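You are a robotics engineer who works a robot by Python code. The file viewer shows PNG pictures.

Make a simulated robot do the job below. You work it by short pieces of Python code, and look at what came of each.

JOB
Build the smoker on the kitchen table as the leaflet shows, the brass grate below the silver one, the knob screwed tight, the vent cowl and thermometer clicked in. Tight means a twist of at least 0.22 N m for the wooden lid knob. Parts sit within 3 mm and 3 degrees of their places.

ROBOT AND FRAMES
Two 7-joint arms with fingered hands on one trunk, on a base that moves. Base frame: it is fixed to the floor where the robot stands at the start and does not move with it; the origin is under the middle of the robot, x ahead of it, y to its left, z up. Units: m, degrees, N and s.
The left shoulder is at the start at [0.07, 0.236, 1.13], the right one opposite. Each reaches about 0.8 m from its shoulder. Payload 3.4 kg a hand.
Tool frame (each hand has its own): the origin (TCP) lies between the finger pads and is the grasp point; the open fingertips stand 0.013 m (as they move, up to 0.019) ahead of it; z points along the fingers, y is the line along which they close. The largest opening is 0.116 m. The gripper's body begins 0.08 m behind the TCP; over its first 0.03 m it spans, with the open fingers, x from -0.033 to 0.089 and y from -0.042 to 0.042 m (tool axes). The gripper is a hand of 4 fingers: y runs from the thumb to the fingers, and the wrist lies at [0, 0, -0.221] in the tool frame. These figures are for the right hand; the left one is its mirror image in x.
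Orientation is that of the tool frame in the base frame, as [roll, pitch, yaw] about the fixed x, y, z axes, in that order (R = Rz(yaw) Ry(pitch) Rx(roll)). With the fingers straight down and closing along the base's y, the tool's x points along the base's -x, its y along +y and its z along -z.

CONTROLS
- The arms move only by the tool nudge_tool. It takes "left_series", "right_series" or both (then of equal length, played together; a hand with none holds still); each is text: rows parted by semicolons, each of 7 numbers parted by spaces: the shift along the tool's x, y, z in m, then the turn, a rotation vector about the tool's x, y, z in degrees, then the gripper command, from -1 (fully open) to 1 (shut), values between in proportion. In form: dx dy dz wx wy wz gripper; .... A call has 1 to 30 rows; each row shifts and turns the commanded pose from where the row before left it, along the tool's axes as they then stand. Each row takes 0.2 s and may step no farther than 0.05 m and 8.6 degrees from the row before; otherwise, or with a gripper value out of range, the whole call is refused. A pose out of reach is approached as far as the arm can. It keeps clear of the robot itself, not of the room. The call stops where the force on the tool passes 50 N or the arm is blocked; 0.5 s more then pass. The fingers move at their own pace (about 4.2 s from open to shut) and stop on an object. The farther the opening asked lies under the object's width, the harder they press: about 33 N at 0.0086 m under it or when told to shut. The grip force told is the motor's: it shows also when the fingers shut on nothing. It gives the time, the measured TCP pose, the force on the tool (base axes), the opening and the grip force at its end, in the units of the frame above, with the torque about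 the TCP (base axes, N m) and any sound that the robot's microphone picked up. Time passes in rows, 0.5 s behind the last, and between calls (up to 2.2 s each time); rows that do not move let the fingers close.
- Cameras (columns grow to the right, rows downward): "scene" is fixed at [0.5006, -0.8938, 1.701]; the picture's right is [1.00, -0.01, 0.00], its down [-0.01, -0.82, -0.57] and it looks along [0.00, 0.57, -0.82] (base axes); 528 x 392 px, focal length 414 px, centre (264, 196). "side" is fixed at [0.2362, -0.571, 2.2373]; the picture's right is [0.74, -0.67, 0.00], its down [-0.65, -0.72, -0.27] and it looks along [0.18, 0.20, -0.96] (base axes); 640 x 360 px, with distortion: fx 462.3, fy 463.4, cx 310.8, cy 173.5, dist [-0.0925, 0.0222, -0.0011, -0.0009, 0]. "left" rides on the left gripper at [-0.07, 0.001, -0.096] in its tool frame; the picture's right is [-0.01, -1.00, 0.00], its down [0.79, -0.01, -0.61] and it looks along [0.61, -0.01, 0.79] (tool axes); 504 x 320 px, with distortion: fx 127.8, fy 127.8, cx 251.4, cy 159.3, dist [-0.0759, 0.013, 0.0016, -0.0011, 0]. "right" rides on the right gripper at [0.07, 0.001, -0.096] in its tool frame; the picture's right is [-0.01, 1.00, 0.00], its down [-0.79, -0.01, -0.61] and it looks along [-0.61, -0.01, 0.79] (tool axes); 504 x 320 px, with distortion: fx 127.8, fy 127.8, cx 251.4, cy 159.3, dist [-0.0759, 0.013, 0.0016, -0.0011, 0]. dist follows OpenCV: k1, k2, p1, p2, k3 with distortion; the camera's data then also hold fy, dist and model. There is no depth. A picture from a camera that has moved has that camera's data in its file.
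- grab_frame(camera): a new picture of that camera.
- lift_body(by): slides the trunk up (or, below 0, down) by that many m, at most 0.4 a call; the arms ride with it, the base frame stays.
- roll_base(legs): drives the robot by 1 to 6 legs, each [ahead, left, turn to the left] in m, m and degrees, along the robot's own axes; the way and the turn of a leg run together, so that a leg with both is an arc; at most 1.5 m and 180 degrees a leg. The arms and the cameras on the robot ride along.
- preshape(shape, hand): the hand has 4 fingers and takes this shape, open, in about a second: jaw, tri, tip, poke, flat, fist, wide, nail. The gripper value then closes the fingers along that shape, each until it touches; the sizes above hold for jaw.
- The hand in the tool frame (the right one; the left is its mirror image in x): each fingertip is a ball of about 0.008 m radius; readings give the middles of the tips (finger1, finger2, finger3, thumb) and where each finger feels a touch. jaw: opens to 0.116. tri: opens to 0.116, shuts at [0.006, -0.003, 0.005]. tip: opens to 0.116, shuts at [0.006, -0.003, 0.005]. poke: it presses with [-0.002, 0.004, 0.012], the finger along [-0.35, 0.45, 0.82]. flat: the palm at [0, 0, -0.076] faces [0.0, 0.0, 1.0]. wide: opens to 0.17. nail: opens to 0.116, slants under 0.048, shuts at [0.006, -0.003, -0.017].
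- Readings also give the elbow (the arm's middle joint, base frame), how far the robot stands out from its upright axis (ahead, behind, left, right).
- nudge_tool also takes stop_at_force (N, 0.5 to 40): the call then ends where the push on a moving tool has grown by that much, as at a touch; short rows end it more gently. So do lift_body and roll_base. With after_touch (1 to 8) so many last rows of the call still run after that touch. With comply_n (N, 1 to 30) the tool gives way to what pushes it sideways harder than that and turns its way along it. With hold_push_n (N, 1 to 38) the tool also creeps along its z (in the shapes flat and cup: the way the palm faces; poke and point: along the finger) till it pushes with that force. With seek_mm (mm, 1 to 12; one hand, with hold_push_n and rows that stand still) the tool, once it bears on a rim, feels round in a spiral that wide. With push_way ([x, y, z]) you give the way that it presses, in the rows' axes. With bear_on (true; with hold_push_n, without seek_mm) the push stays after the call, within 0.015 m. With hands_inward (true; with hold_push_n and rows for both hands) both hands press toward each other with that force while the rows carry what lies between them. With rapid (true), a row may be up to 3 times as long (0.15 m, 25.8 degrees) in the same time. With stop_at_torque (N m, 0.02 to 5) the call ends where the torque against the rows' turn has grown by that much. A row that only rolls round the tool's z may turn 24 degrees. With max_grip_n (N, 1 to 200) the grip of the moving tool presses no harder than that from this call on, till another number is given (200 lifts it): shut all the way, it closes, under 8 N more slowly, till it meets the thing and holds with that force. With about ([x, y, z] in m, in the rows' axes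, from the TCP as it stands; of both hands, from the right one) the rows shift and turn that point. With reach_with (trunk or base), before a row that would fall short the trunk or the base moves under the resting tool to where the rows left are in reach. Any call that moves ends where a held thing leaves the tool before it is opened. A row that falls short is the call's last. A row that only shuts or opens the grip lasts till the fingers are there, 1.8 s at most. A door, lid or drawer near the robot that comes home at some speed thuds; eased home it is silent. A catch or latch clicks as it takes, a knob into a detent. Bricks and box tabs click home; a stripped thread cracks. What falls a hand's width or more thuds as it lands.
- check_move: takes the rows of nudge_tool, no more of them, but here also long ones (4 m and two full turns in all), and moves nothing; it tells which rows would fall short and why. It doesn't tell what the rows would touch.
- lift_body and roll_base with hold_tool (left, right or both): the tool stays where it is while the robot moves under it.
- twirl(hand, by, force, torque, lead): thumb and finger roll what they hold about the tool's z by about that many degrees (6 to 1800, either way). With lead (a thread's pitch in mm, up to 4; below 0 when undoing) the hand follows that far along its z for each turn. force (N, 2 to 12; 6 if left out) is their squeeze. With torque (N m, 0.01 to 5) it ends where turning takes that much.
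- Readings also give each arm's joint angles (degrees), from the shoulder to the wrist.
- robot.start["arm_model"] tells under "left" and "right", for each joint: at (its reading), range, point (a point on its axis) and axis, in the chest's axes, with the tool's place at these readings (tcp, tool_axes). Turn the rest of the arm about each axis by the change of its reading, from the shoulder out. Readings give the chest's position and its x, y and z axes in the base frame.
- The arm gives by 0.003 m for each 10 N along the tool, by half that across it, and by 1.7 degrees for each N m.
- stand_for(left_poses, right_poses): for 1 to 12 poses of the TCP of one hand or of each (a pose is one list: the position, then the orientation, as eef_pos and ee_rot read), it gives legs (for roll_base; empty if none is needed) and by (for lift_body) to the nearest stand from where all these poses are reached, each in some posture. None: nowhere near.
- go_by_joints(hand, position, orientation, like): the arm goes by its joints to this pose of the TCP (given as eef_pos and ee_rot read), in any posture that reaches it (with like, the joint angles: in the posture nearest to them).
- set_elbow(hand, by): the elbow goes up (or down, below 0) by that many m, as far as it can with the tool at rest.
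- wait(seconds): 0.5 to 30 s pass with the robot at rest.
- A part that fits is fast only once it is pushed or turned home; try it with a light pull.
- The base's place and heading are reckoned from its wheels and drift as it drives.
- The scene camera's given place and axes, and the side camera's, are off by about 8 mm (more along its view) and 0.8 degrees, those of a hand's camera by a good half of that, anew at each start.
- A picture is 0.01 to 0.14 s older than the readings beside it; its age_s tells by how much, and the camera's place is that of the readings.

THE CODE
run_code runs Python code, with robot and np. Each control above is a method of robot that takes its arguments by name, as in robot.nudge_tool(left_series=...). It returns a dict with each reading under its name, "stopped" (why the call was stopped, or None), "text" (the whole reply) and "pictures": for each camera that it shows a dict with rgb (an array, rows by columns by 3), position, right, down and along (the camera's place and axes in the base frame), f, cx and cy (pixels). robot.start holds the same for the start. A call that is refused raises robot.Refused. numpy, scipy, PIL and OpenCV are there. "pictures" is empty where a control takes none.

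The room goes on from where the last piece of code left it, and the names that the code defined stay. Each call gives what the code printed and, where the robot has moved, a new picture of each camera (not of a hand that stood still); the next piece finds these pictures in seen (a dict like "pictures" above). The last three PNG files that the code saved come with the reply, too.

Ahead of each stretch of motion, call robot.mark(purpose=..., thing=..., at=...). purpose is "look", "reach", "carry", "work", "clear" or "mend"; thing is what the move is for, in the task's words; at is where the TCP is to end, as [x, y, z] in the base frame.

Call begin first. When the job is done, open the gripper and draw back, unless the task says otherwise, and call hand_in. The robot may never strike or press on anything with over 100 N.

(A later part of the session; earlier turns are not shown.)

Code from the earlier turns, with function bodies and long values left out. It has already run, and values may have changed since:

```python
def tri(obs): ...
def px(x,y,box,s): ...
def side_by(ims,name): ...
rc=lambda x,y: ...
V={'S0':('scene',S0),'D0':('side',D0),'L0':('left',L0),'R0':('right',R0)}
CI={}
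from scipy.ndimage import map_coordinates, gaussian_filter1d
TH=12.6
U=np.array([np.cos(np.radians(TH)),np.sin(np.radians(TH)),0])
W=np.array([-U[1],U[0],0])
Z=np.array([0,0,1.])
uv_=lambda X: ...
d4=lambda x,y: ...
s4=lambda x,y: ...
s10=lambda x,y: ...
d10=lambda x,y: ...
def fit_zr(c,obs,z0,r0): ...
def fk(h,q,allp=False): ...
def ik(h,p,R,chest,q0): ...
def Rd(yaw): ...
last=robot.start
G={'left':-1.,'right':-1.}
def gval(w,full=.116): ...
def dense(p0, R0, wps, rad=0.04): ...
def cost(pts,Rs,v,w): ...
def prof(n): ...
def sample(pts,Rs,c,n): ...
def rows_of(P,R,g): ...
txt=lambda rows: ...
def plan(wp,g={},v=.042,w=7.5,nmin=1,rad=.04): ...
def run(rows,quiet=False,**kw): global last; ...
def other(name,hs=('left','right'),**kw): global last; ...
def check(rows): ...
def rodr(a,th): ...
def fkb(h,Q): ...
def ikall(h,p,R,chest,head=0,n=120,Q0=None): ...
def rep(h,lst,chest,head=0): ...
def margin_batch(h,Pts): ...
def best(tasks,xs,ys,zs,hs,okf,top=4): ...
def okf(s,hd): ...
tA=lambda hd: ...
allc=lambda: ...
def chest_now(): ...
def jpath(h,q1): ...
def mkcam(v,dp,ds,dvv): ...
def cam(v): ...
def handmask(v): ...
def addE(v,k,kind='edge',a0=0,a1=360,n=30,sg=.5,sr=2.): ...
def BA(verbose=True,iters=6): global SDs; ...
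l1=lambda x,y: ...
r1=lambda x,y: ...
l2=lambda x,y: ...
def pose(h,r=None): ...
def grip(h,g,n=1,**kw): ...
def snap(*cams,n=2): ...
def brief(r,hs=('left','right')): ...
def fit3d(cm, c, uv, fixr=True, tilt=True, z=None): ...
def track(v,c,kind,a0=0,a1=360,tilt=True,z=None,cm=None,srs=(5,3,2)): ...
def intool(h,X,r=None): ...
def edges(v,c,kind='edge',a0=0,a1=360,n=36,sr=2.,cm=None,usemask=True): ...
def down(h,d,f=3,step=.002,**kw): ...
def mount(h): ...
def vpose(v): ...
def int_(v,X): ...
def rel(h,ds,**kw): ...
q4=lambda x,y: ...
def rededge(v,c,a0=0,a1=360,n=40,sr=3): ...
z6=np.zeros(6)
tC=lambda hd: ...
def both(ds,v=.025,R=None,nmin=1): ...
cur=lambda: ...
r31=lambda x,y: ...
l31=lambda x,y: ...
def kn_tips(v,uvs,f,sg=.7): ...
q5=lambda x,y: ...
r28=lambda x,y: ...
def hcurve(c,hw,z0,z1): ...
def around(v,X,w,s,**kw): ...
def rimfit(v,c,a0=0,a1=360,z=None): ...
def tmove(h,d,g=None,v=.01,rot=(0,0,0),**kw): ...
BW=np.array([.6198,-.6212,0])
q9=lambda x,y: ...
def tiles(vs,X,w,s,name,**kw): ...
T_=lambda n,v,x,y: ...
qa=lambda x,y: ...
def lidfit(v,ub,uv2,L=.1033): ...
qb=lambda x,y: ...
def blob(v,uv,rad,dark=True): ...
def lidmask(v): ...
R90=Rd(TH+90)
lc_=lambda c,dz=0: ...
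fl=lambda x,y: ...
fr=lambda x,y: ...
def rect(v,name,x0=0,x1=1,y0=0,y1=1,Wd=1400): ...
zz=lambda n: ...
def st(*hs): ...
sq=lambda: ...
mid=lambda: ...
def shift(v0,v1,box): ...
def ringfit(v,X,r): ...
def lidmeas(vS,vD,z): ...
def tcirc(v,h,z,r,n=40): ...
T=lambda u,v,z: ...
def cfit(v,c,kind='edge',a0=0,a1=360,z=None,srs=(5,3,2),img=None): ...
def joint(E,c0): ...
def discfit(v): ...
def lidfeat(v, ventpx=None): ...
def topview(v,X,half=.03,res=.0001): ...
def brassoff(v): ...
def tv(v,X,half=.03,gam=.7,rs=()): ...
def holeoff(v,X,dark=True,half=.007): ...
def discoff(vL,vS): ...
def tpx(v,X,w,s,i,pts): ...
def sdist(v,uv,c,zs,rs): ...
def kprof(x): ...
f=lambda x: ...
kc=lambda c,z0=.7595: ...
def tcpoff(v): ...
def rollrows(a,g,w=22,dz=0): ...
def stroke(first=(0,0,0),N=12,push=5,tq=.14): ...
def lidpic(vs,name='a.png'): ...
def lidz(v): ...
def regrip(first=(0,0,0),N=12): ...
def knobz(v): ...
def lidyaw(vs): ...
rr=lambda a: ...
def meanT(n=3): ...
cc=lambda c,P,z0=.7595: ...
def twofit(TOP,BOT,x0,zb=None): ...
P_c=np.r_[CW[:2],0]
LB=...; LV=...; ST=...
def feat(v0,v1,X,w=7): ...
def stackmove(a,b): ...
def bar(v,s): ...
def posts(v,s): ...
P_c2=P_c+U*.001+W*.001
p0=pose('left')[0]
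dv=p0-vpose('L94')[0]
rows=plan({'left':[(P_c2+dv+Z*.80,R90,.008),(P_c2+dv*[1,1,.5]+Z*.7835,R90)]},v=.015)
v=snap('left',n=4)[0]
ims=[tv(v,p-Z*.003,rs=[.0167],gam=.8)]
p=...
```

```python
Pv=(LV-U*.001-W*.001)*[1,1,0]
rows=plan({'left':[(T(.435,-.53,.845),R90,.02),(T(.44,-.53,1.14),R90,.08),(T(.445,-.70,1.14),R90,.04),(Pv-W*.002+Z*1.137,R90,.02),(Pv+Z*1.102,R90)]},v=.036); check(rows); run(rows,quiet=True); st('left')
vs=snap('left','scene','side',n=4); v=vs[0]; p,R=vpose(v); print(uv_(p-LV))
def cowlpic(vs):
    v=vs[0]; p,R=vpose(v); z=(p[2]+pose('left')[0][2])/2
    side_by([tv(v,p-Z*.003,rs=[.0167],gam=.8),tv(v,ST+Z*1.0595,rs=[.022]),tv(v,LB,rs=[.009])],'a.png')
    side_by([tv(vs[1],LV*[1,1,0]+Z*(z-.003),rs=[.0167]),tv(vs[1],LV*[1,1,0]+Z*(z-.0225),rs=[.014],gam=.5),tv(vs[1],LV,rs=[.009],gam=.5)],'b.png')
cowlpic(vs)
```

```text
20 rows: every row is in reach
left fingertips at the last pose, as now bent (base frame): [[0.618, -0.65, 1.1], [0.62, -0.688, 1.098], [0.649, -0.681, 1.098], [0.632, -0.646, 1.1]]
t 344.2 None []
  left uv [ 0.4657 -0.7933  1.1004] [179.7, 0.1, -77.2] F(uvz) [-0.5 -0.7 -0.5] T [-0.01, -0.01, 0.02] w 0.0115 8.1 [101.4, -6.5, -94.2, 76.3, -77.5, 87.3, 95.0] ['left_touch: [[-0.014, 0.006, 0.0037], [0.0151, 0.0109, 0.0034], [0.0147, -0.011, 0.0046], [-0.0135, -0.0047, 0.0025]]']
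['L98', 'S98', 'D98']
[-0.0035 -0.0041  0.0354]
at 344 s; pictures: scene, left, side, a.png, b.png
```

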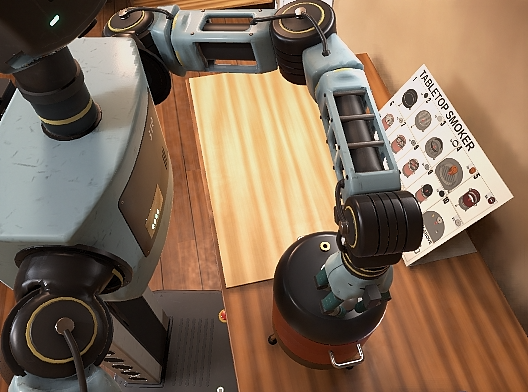

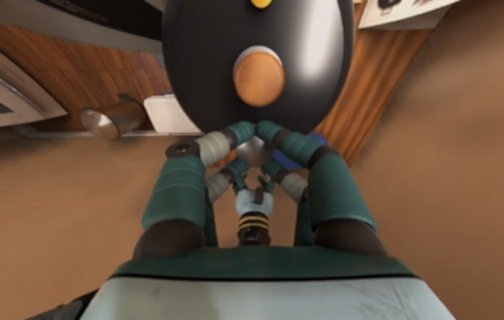

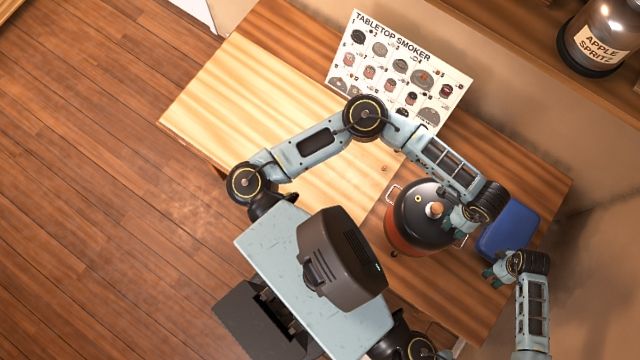

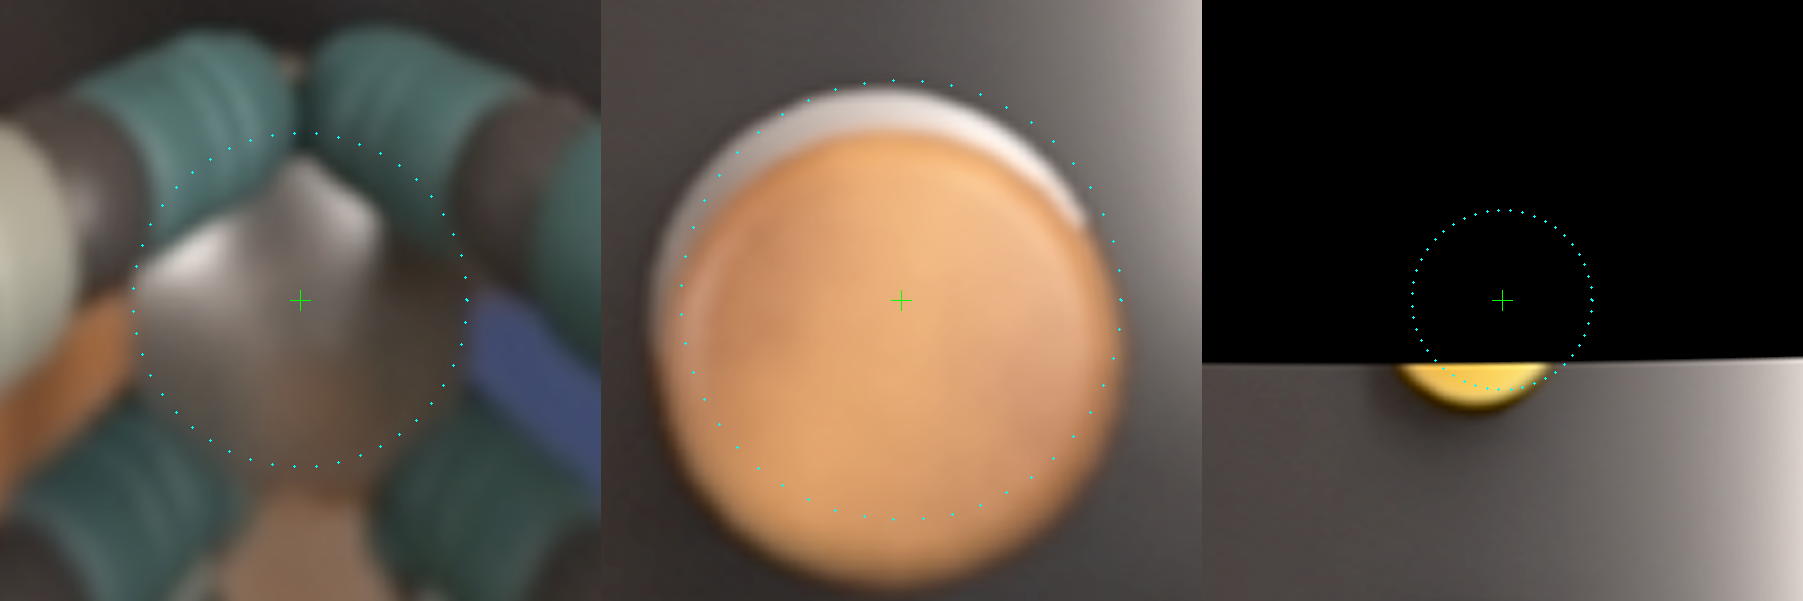

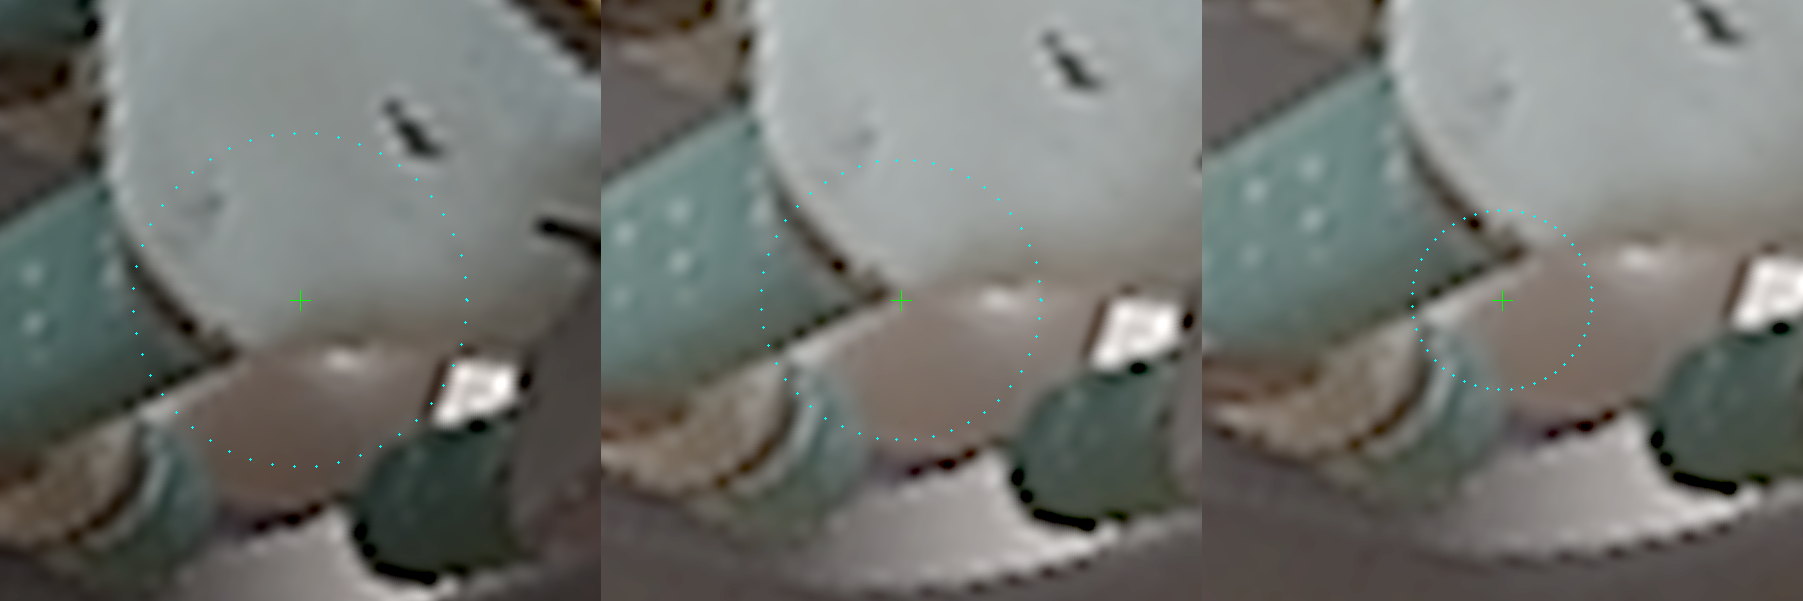

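```python
d=U*.0023+W*.0042
rel('left',[d*.5-Z*.003,d*.4-Z*.004,d*.1-Z*.003],quiet=True); st('left')
vs=snap('left','scene','side',n=4); v=vs[0]; p,R=vpose(v); print(uv_(p-LV))
def knoboff(v,z=1.091):
    im,A,B=topview(v,ST+Z*z,.024); s=(im[...,0].astype(float)-im[...,2])/(im.astype(float).sum(2)+30); m=s>(s[240,240]+np.percentile(s,20))/2
    from scipy.ndimage import label
    l,n=label(m); m=l==l[240,240]; return np.array([A[m].mean(),B[m].mean(),np.sqrt(m.sum()/np.pi)*.0001])
for x in('L98',v): k=knoboff(x); print(x,k,uv_(vpose(x)[0]-LV)[:2]-k[:2])
cowlpic(vs)
```

```text
t 345.2 None []
  left uv [ 0.4688 -0.7896  1.0912] [179.7, 0.0, -77.2] F(uvz) [ 0.6  0.3 -1.2] T [0.01, -0.04, 0.01] w 0.0115 7.6 [100.5, -5.8, -95.0, 77.1, -78.2, 86.4, 94.9] ['left_touch: [[-0.0142, 0.0061, 0.0037], [0.0153, 0.0112, 0.0046], [0.0158, -0.0109, 0.0043], [-0.014, -0.0045, 0.0026]]']
['L99', 'S99', 'D99']
[ 0.0007 -0.0005  0.0261]
L98 [-0.0026 -0.0031  0.018 ] [-0.0009 -0.0009]
L99 [-0.0013 -0.003   0.0181] [0.002  0.0025]
at 345 s; pictures: scene, left, side, a.png, b.png
```

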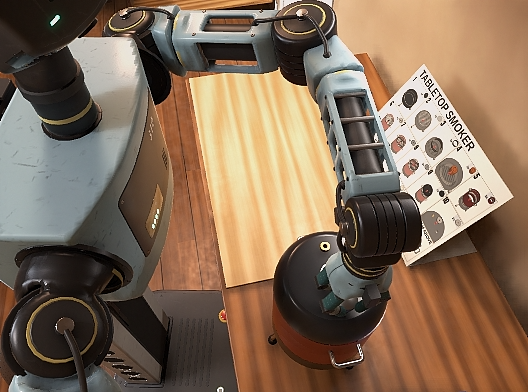

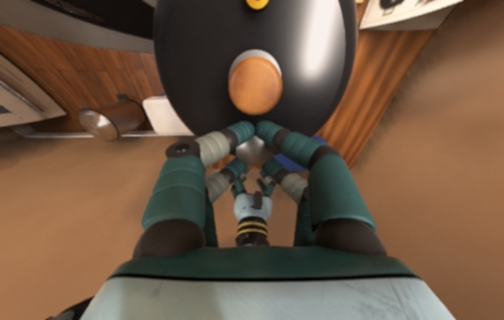

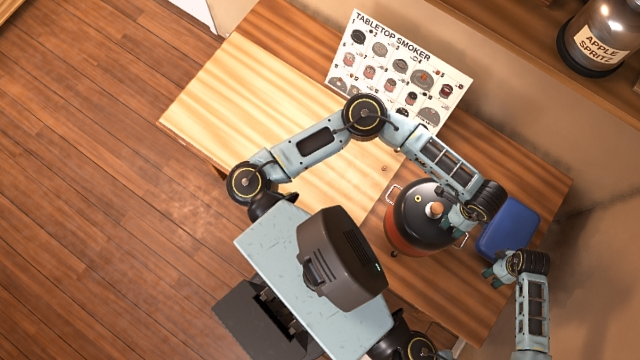

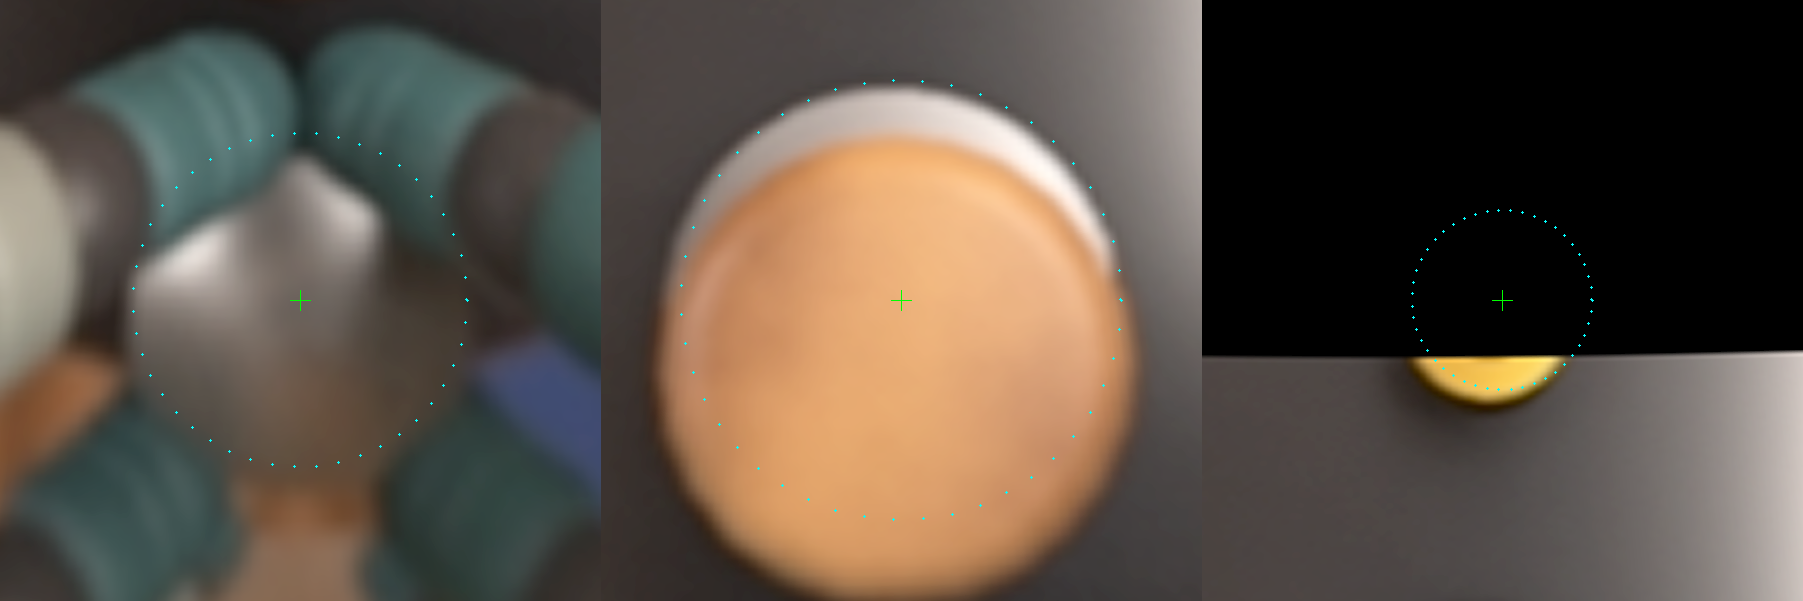

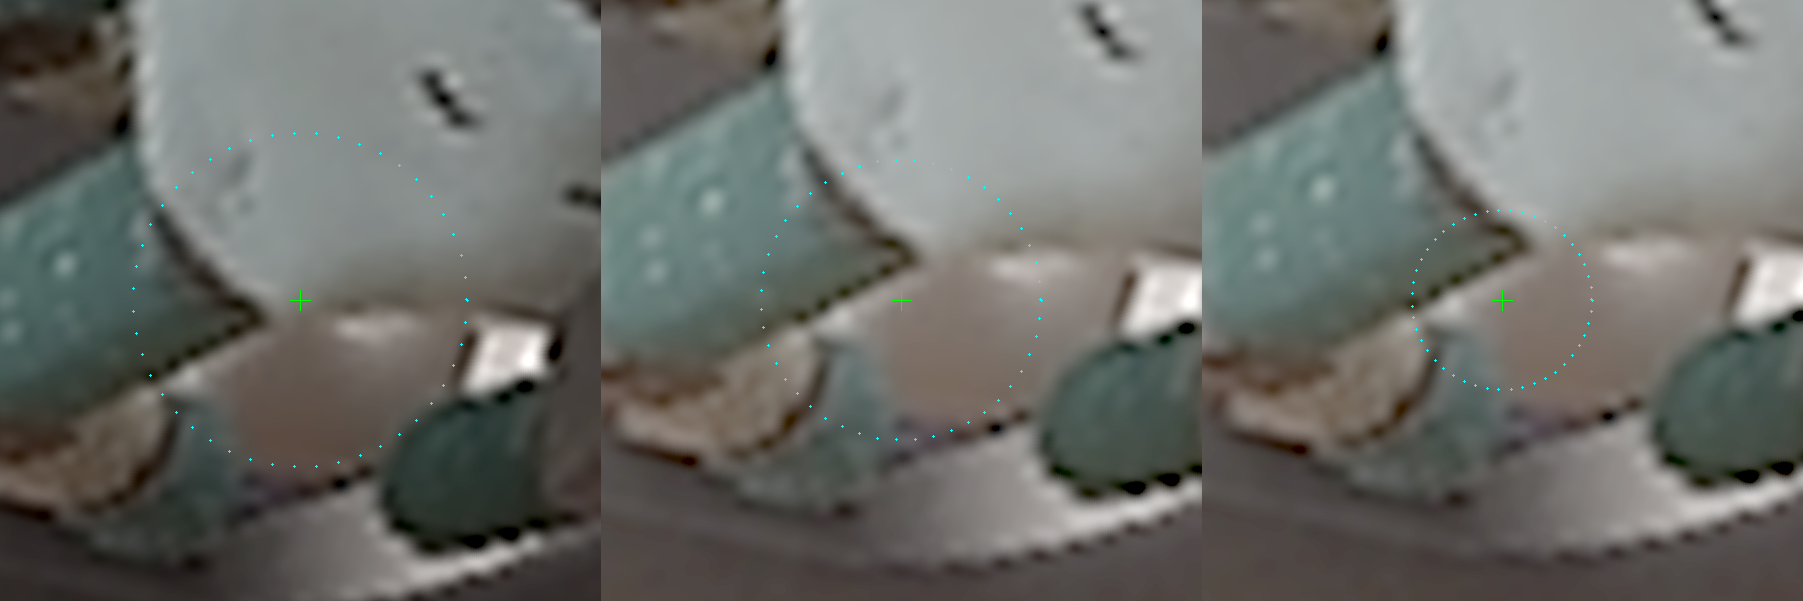

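```python
d=-U*.0007+W*.0007
rel('left',[d-Z*.001]+[-Z*.0014]*9,quiet=True,stop_at_force=3); st('left')
vs=snap('left','scene','side',n=4); v=vs[0]; p,R=vpose(v); print(uv_(p-LV),shift('L99',v,(240,140,270,168)))
cowlpic(vs)
```

```text
t 347.3 stopped in row 8 (left hand): the force on the tool changed by as much as was asked; the commanded pose now lies on the row's line, as far along as the tool got ["stopped in row 8 (left hand): the force on the tool changed by as much as was asked; the commanded pose now lies on the row's line, as far along as the tool got"]
  left uv [ 0.4688 -0.7884  1.0846] [179.7, 0.0, -77.0] F(uvz) [ 0.3 -1.5  0.1] T [-0.07, -0.01, -0.04] w 0.0117 8.0 [100.0, -5.3, -95.5, 77.9, -78.7, 85.7, 95.2] ['left_touch: [[-0.0138, 0.006, 0.0032], [0.0149, 0.0115, 0.0044], [0.015, -0.0113, 0.0039], [-0.0143, -0.0045, 0.0025]]']
['L100', 'S100', 'D100']
[0.0009 0.0006 0.0199] (array([-0.0194,  0.1433], dtype=float32), 0.9964250766991319)
at 347 s; pictures: scene, left, side, a.png, b.png
```

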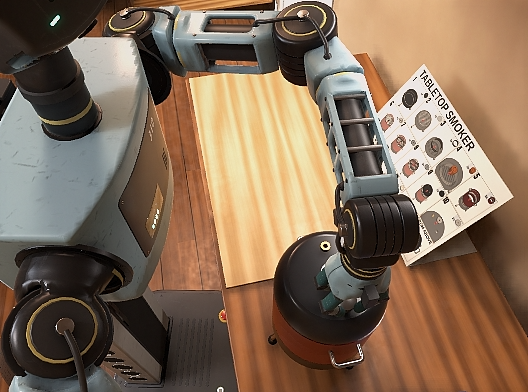

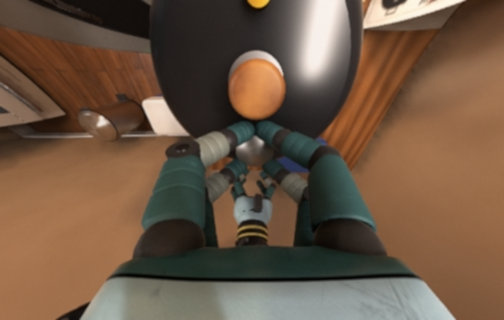

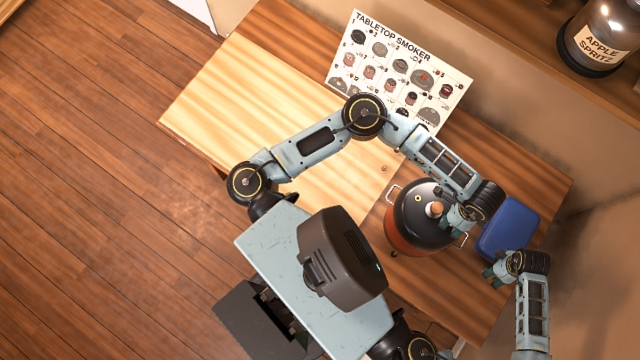

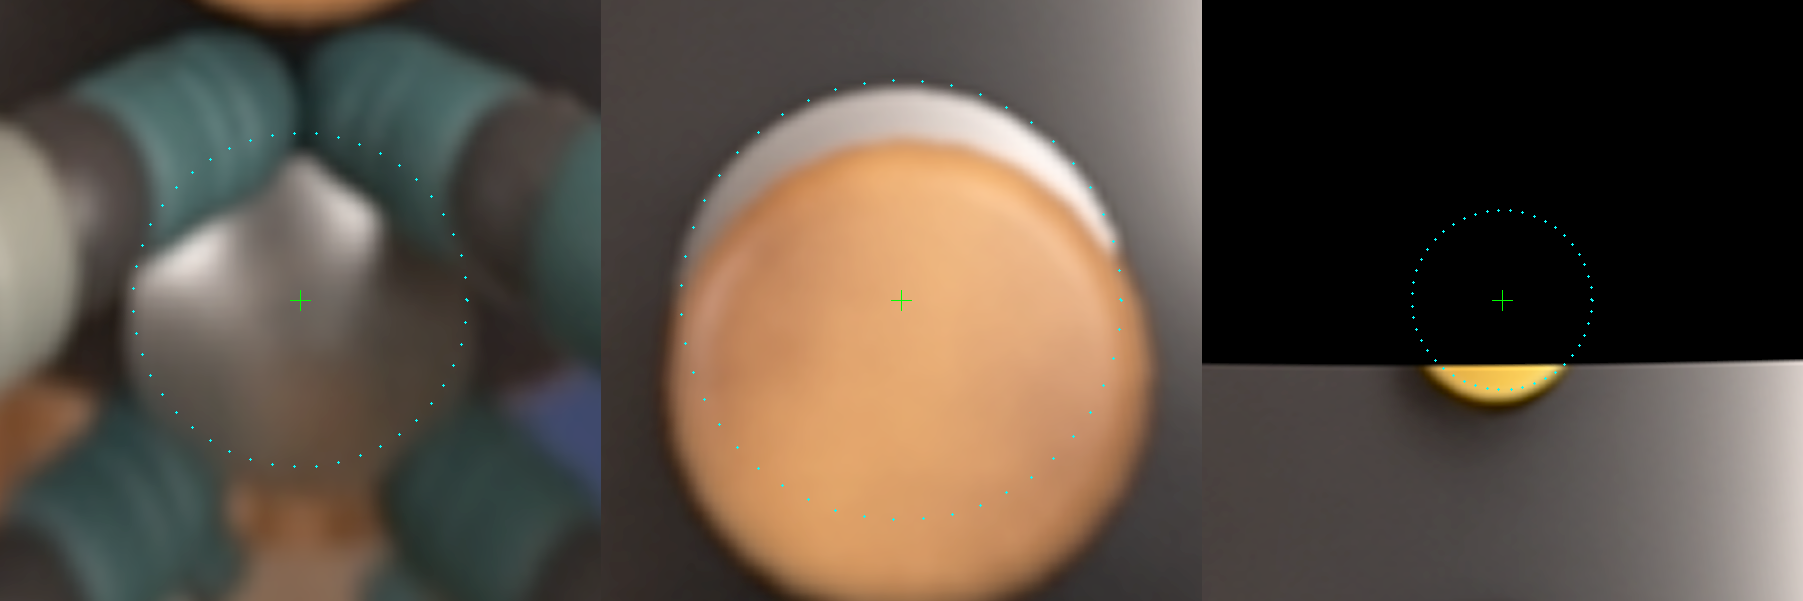

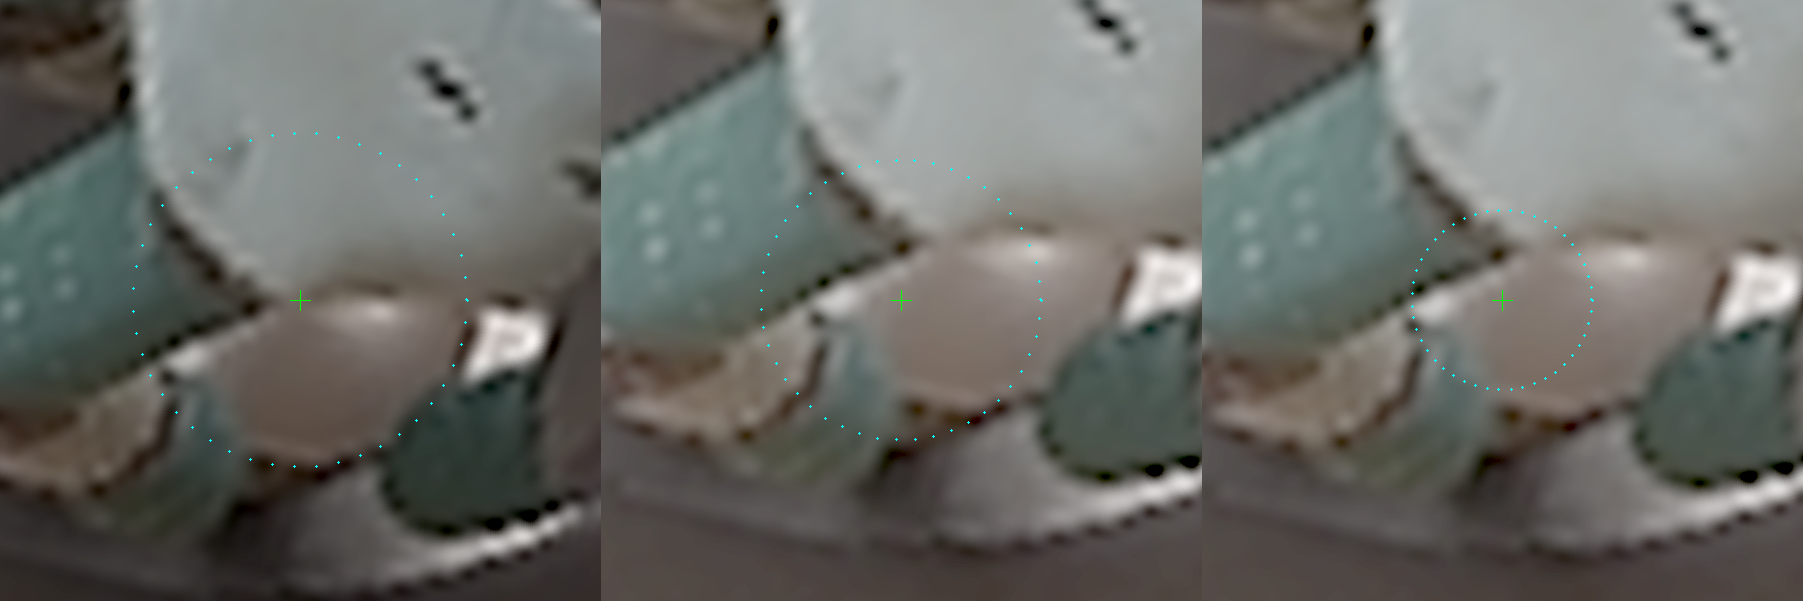

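```python
robot.mark(purpose='work',thing='vent cowl',at=list(map(float,LV*[1,1,0]+Z*1.0785)))
rel('left',[-W*.0003]+[np.zeros(3)]*6,quiet=True,hold_push_n=10,max_grip_n=14); st('left'); print(last['left_fingertips'])
vs=snap('left','scene','side',n=4); v=vs[0]; p,R=vpose(v); print(uv_(p-LV),shift('L100',v,(240,140,270,168)))
cowlpic(vs)
```

```text
t 349.0 None ['heard: snap']
  left uv [ 0.4684 -0.7886  1.0797] [179.7, -0.3, -77.2] F(uvz) [-0.9 -1.4 10.1] T [-0.12, -0.04, 0.01] w 0.0112 14.0 [99.5, -5.4, -96.0, 77.9, -79.1, 84.9, 95.1] ['left_touch: [[-0.0137, 0.0057, 0.0018], [0.015, 0.0114, 0.0032], [0.0149, -0.0109, 0.0034], [-0.0152, -0.004, 0.0016]]']
[[-0.0192, 0.007, 0.0016], [0.0186, 0.0146, 0.0034], [0.0189, -0.0154, 0.0042], [-0.019, -0.006, 0.0018]]
['L101', 'S101', 'D101']
[-0.0002  0.0012  0.016 ] (array([0.2842, 0.684 ], dtype=float32), 0.9919058528595478)
at 349 s; pictures: scene, left, side, a.png, b.png
```

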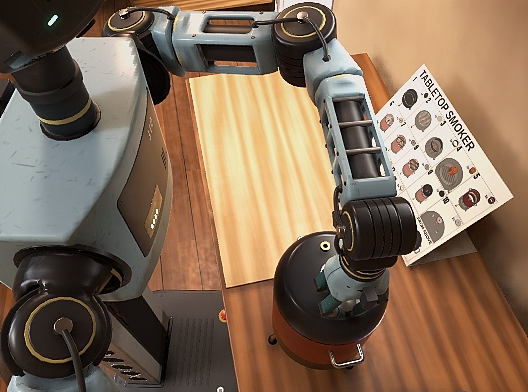

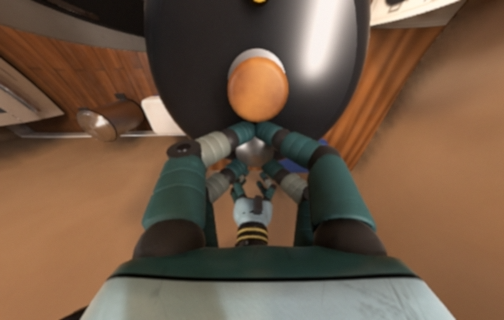

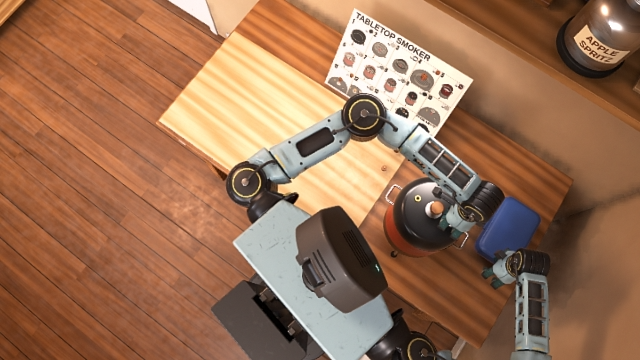

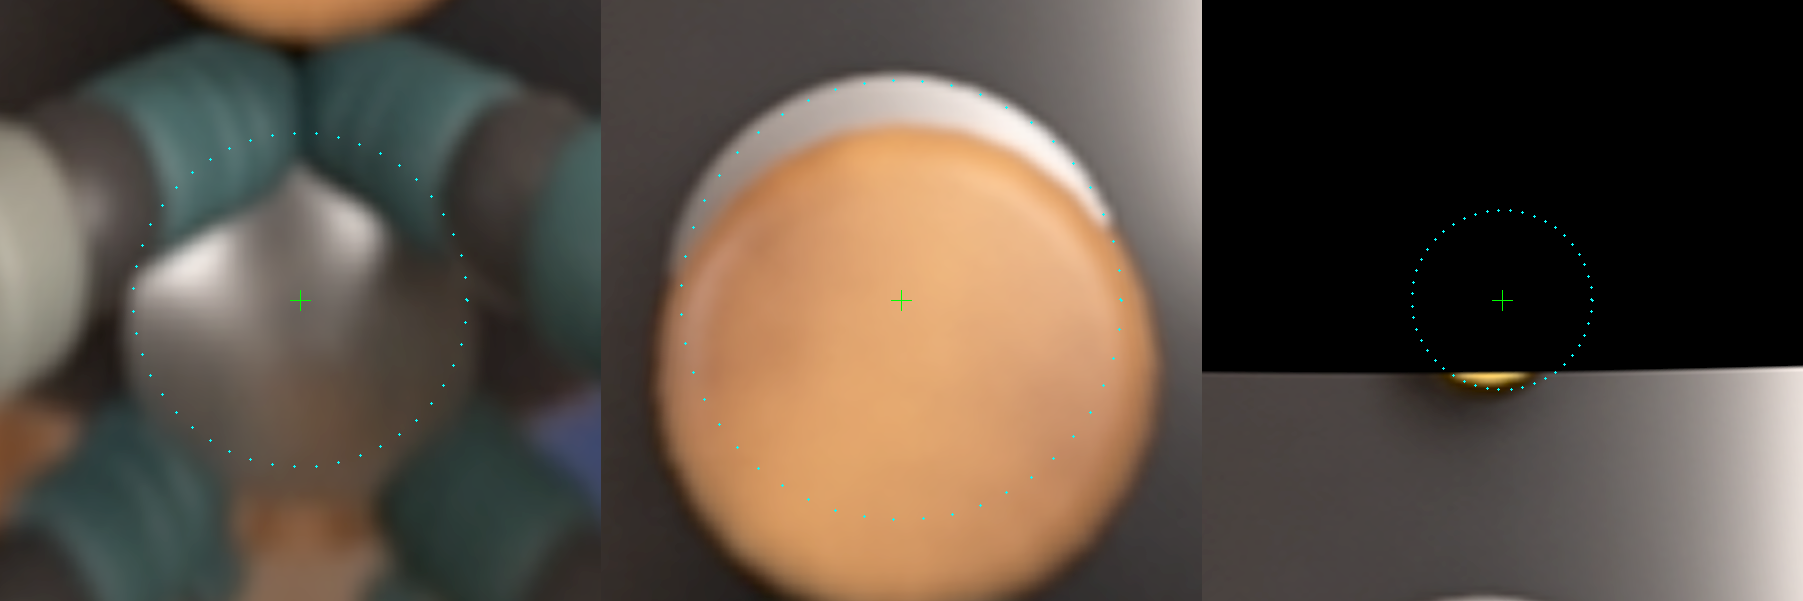

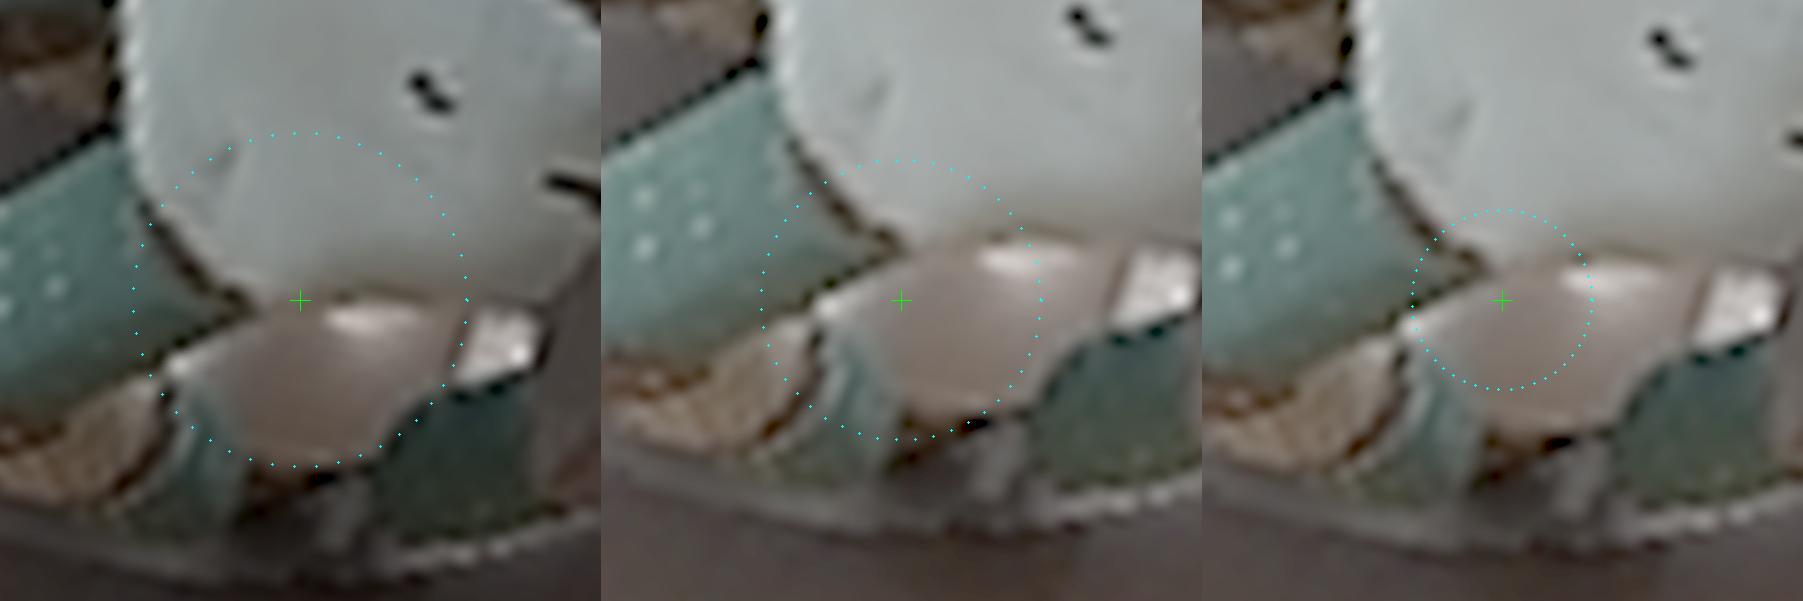

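```python
z3=np.zeros(3)
rel('left',[Z*.0016,Z*.0016-W*.0005,Z*.0012-W*.0011,z3,z3,z3],quiet=True); st('left')
vs=snap('left','scene','side',n=4); v=vs[0]; p,R=vpose(v); print(uv_(p-LV),shift('L101',v,(240,140,270,168)),shift('L101',v,(225,45,295,115)))
A=tri([(cam(x),cam(x).proj(ringfit(x,LB,.0065))) for x in vs[1:]])[0]; print('brass moved',uv_(A-LB))
```

```text
t 350.3 None []
  left uv [ 0.4688 -0.7887  1.0799] [179.7, -0.4, -77.3] F(uvz) [-0.   1.6 -0.3] T [-0.13, -0.01, -0.02] w 0.0112 13.9 [99.5, -5.6, -95.9, 77.8, -79.1, 84.9, 95.3] ['left_touch: [[-0.0137, 0.0051, 0.002], [0.0154, 0.0103, 0.0044], [0.0144, -0.0116, 0.0038], [-0.0148, -0.0039, 0.0017]]']
['L102', 'S102', 'D102']
[ 0.0002 -0.0003  0.0156] (array([ 0.0805, -0.1422], dtype=float32), 0.9970526139028776) (array([-0.1738, -0.0795], dtype=float32), 0.9992137472156479)
brass moved [ 0.     -0.0004  0.0002]
at 350 s; pictures: scene, side
```

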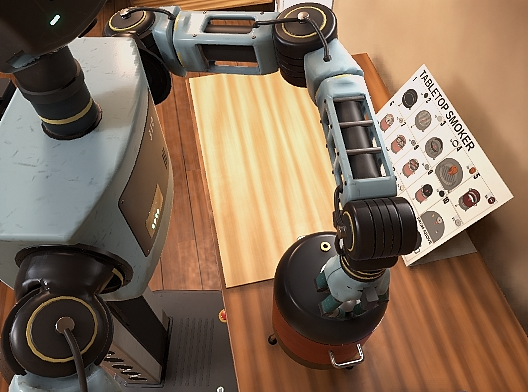

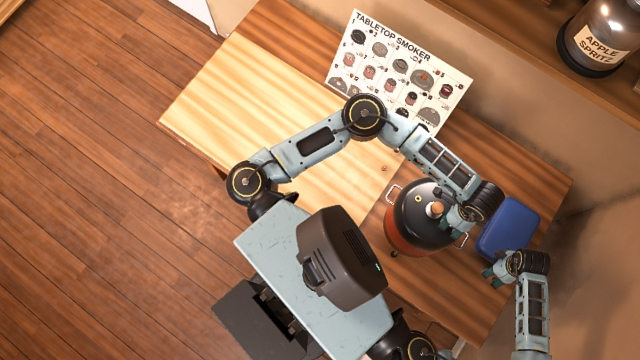

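```python
rel('left',[Z*.0009-W*.0005,Z*.0007-W*.0006,z3,z3,z3],quiet=True); st('left')
vs=snap('left','scene','side',n=4); v=vs[0]; p,R=vpose(v); print(uv_(p-LV),shift('L102',v,(240,140,270,168)),shift('L102',v,(225,45,295,115)))
A=tri([(cam(x),cam(x).proj(ringfit(x,LB,.0065))) for x in vs[1:]])[0]; print('brass moved',uv_(A-LB))
```

```text
t 351.4 None []
  left uv [ 0.4691 -0.7917  1.0809] [179.7, -0.4, -77.3] F(uvz) [-0.1  0.9 -3.5] T [-0.11, -0.02, -0.01] w 0.0112 13.5 [99.6, -5.7, -95.8, 77.6, -79.1, 85.0, 95.2] ['left_touch: [[-0.0141, 0.0051, 0.0011], [0.0147, 0.0116, 0.0035], [0.0147, -0.0111, 0.0038], [-0.0153, -0.0036, 0.0014]]']
['L103', 'S103', 'D103']
[ 0.0004 -0.0007  0.0159] (array([-0.0105, -0.063 ], dtype=float32), 0.9993758287008203) (array([-0.3199,  0.0642], dtype=float32), 0.9987553813623598)
brass moved [ 0.0001 -0.0019  0.0008]
at 351 s; pictures: scene, side
```

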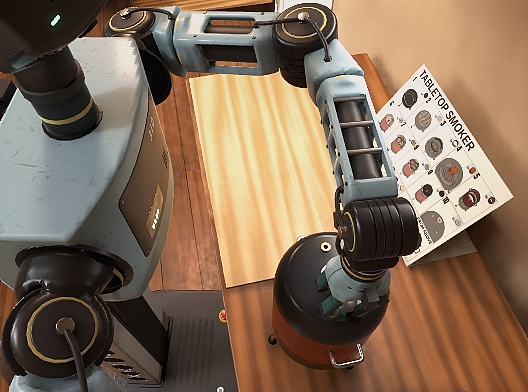

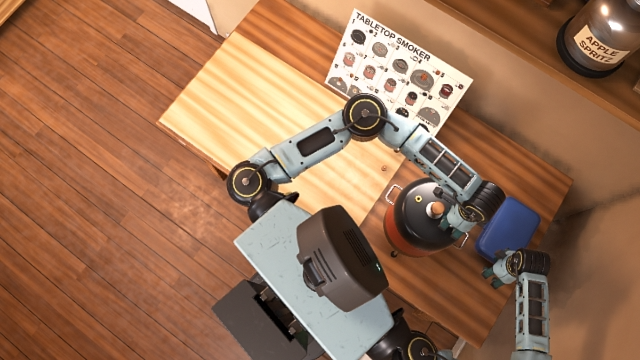

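```python
a,b=[cam('L73').onz(px(x-1200,y,(200,0),5),.812) for x,y in((1651,182),(1661,290))]; nd=np.degrees(np.arctan2(*uv_(b-a)[[1,0]]))%360; print('needle',nd)
RT=Rd(TH+90+nd-120); P_t=np.array([.7718,-.4024,0])
robot.mark(purpose='clear',thing='vent cowl',at=list(map(float,LV*[1,1,0]+Z*1.125)))
g=gval(.036); R=pose('left')[1]
run({'left':[np.r_[0,0,.0012,0,0,0,1],np.r_[0,0,.0004,0,0,0,1],np.r_[z6,g]]},quiet=True); st('left')
if last['left_grip_width']>.03:
    robot.mark(purpose='reach',thing='thermometer',at=list(map(float,P_t+Z*.8105)))
    p=pose('left')[0]
    rows=plan({'left':[(p*[1,1,0]-W*.003+Z*1.14,R90,.02),(T(.56,-.64,1.125),Rd(TH+120),.06),(P_t+Z*.98,Rd(TH+165),.06),(P_t+Z*.87,RT),(P_t+Z*.843,RT)]},v=.04,w=8.2); check(rows); run(rows,quiet=True); st('left')
    vs=snap('left','scene','side',n=4); LB=tri([(cam(x),cam(x).proj(ringfit(x,LB,.0065))) for x in vs[1:]])[0]; print('brass',uv_(LB-BW))
    side_by([tv(vs[0],P_t+Z*.812,rs=[.0175]),tv(vs[1],LV-W*.0017+Z*.0125,rs=[.017]),tv(vs[2],LV-W*.0017+Z*.0125,rs=[.017])],'a.png')
    tiles(vs[1:],ST+Z*1.07,45,10,'b')
```

```text
needle 215.3620257503075
t 352.9 None []
  left uv [ 0.4688 -0.7918  1.0806] [179.7, -0.2, -77.3] F(uvz) [ 0.3 -0.2  0.3] T [0.0, 0.0, -0.01] w 0.0358 0.1 [99.5, -5.9, -95.9, 77.3, -79.1, 85.1, 95.0] []
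17 rows: every row is in reach
left fingertips at the last pose, as now bent (base frame): [[0.759, -0.425, 0.838], [0.795, -0.412, 0.838], [0.778, -0.362, 0.838], [0.742, -0.375, 0.838]]
t 356.9 None []
  left uv [ 0.6649 -0.5586  0.841 ] [-179.9, 0.1, 18.8] F(uvz) [ 0.2 -0.3 -0.1] T [-0.02, -0.03, -0.02] w 0.0351 0.1 [75.6, 21.4, -108.8, 61.1, -90.8, 62.6, 150.9] []
['L104', 'S104', 'D104']
brass [0.0016 0.0526 1.0654]
at 357 s; pictures: scene, left, side, a.png, b.png
```

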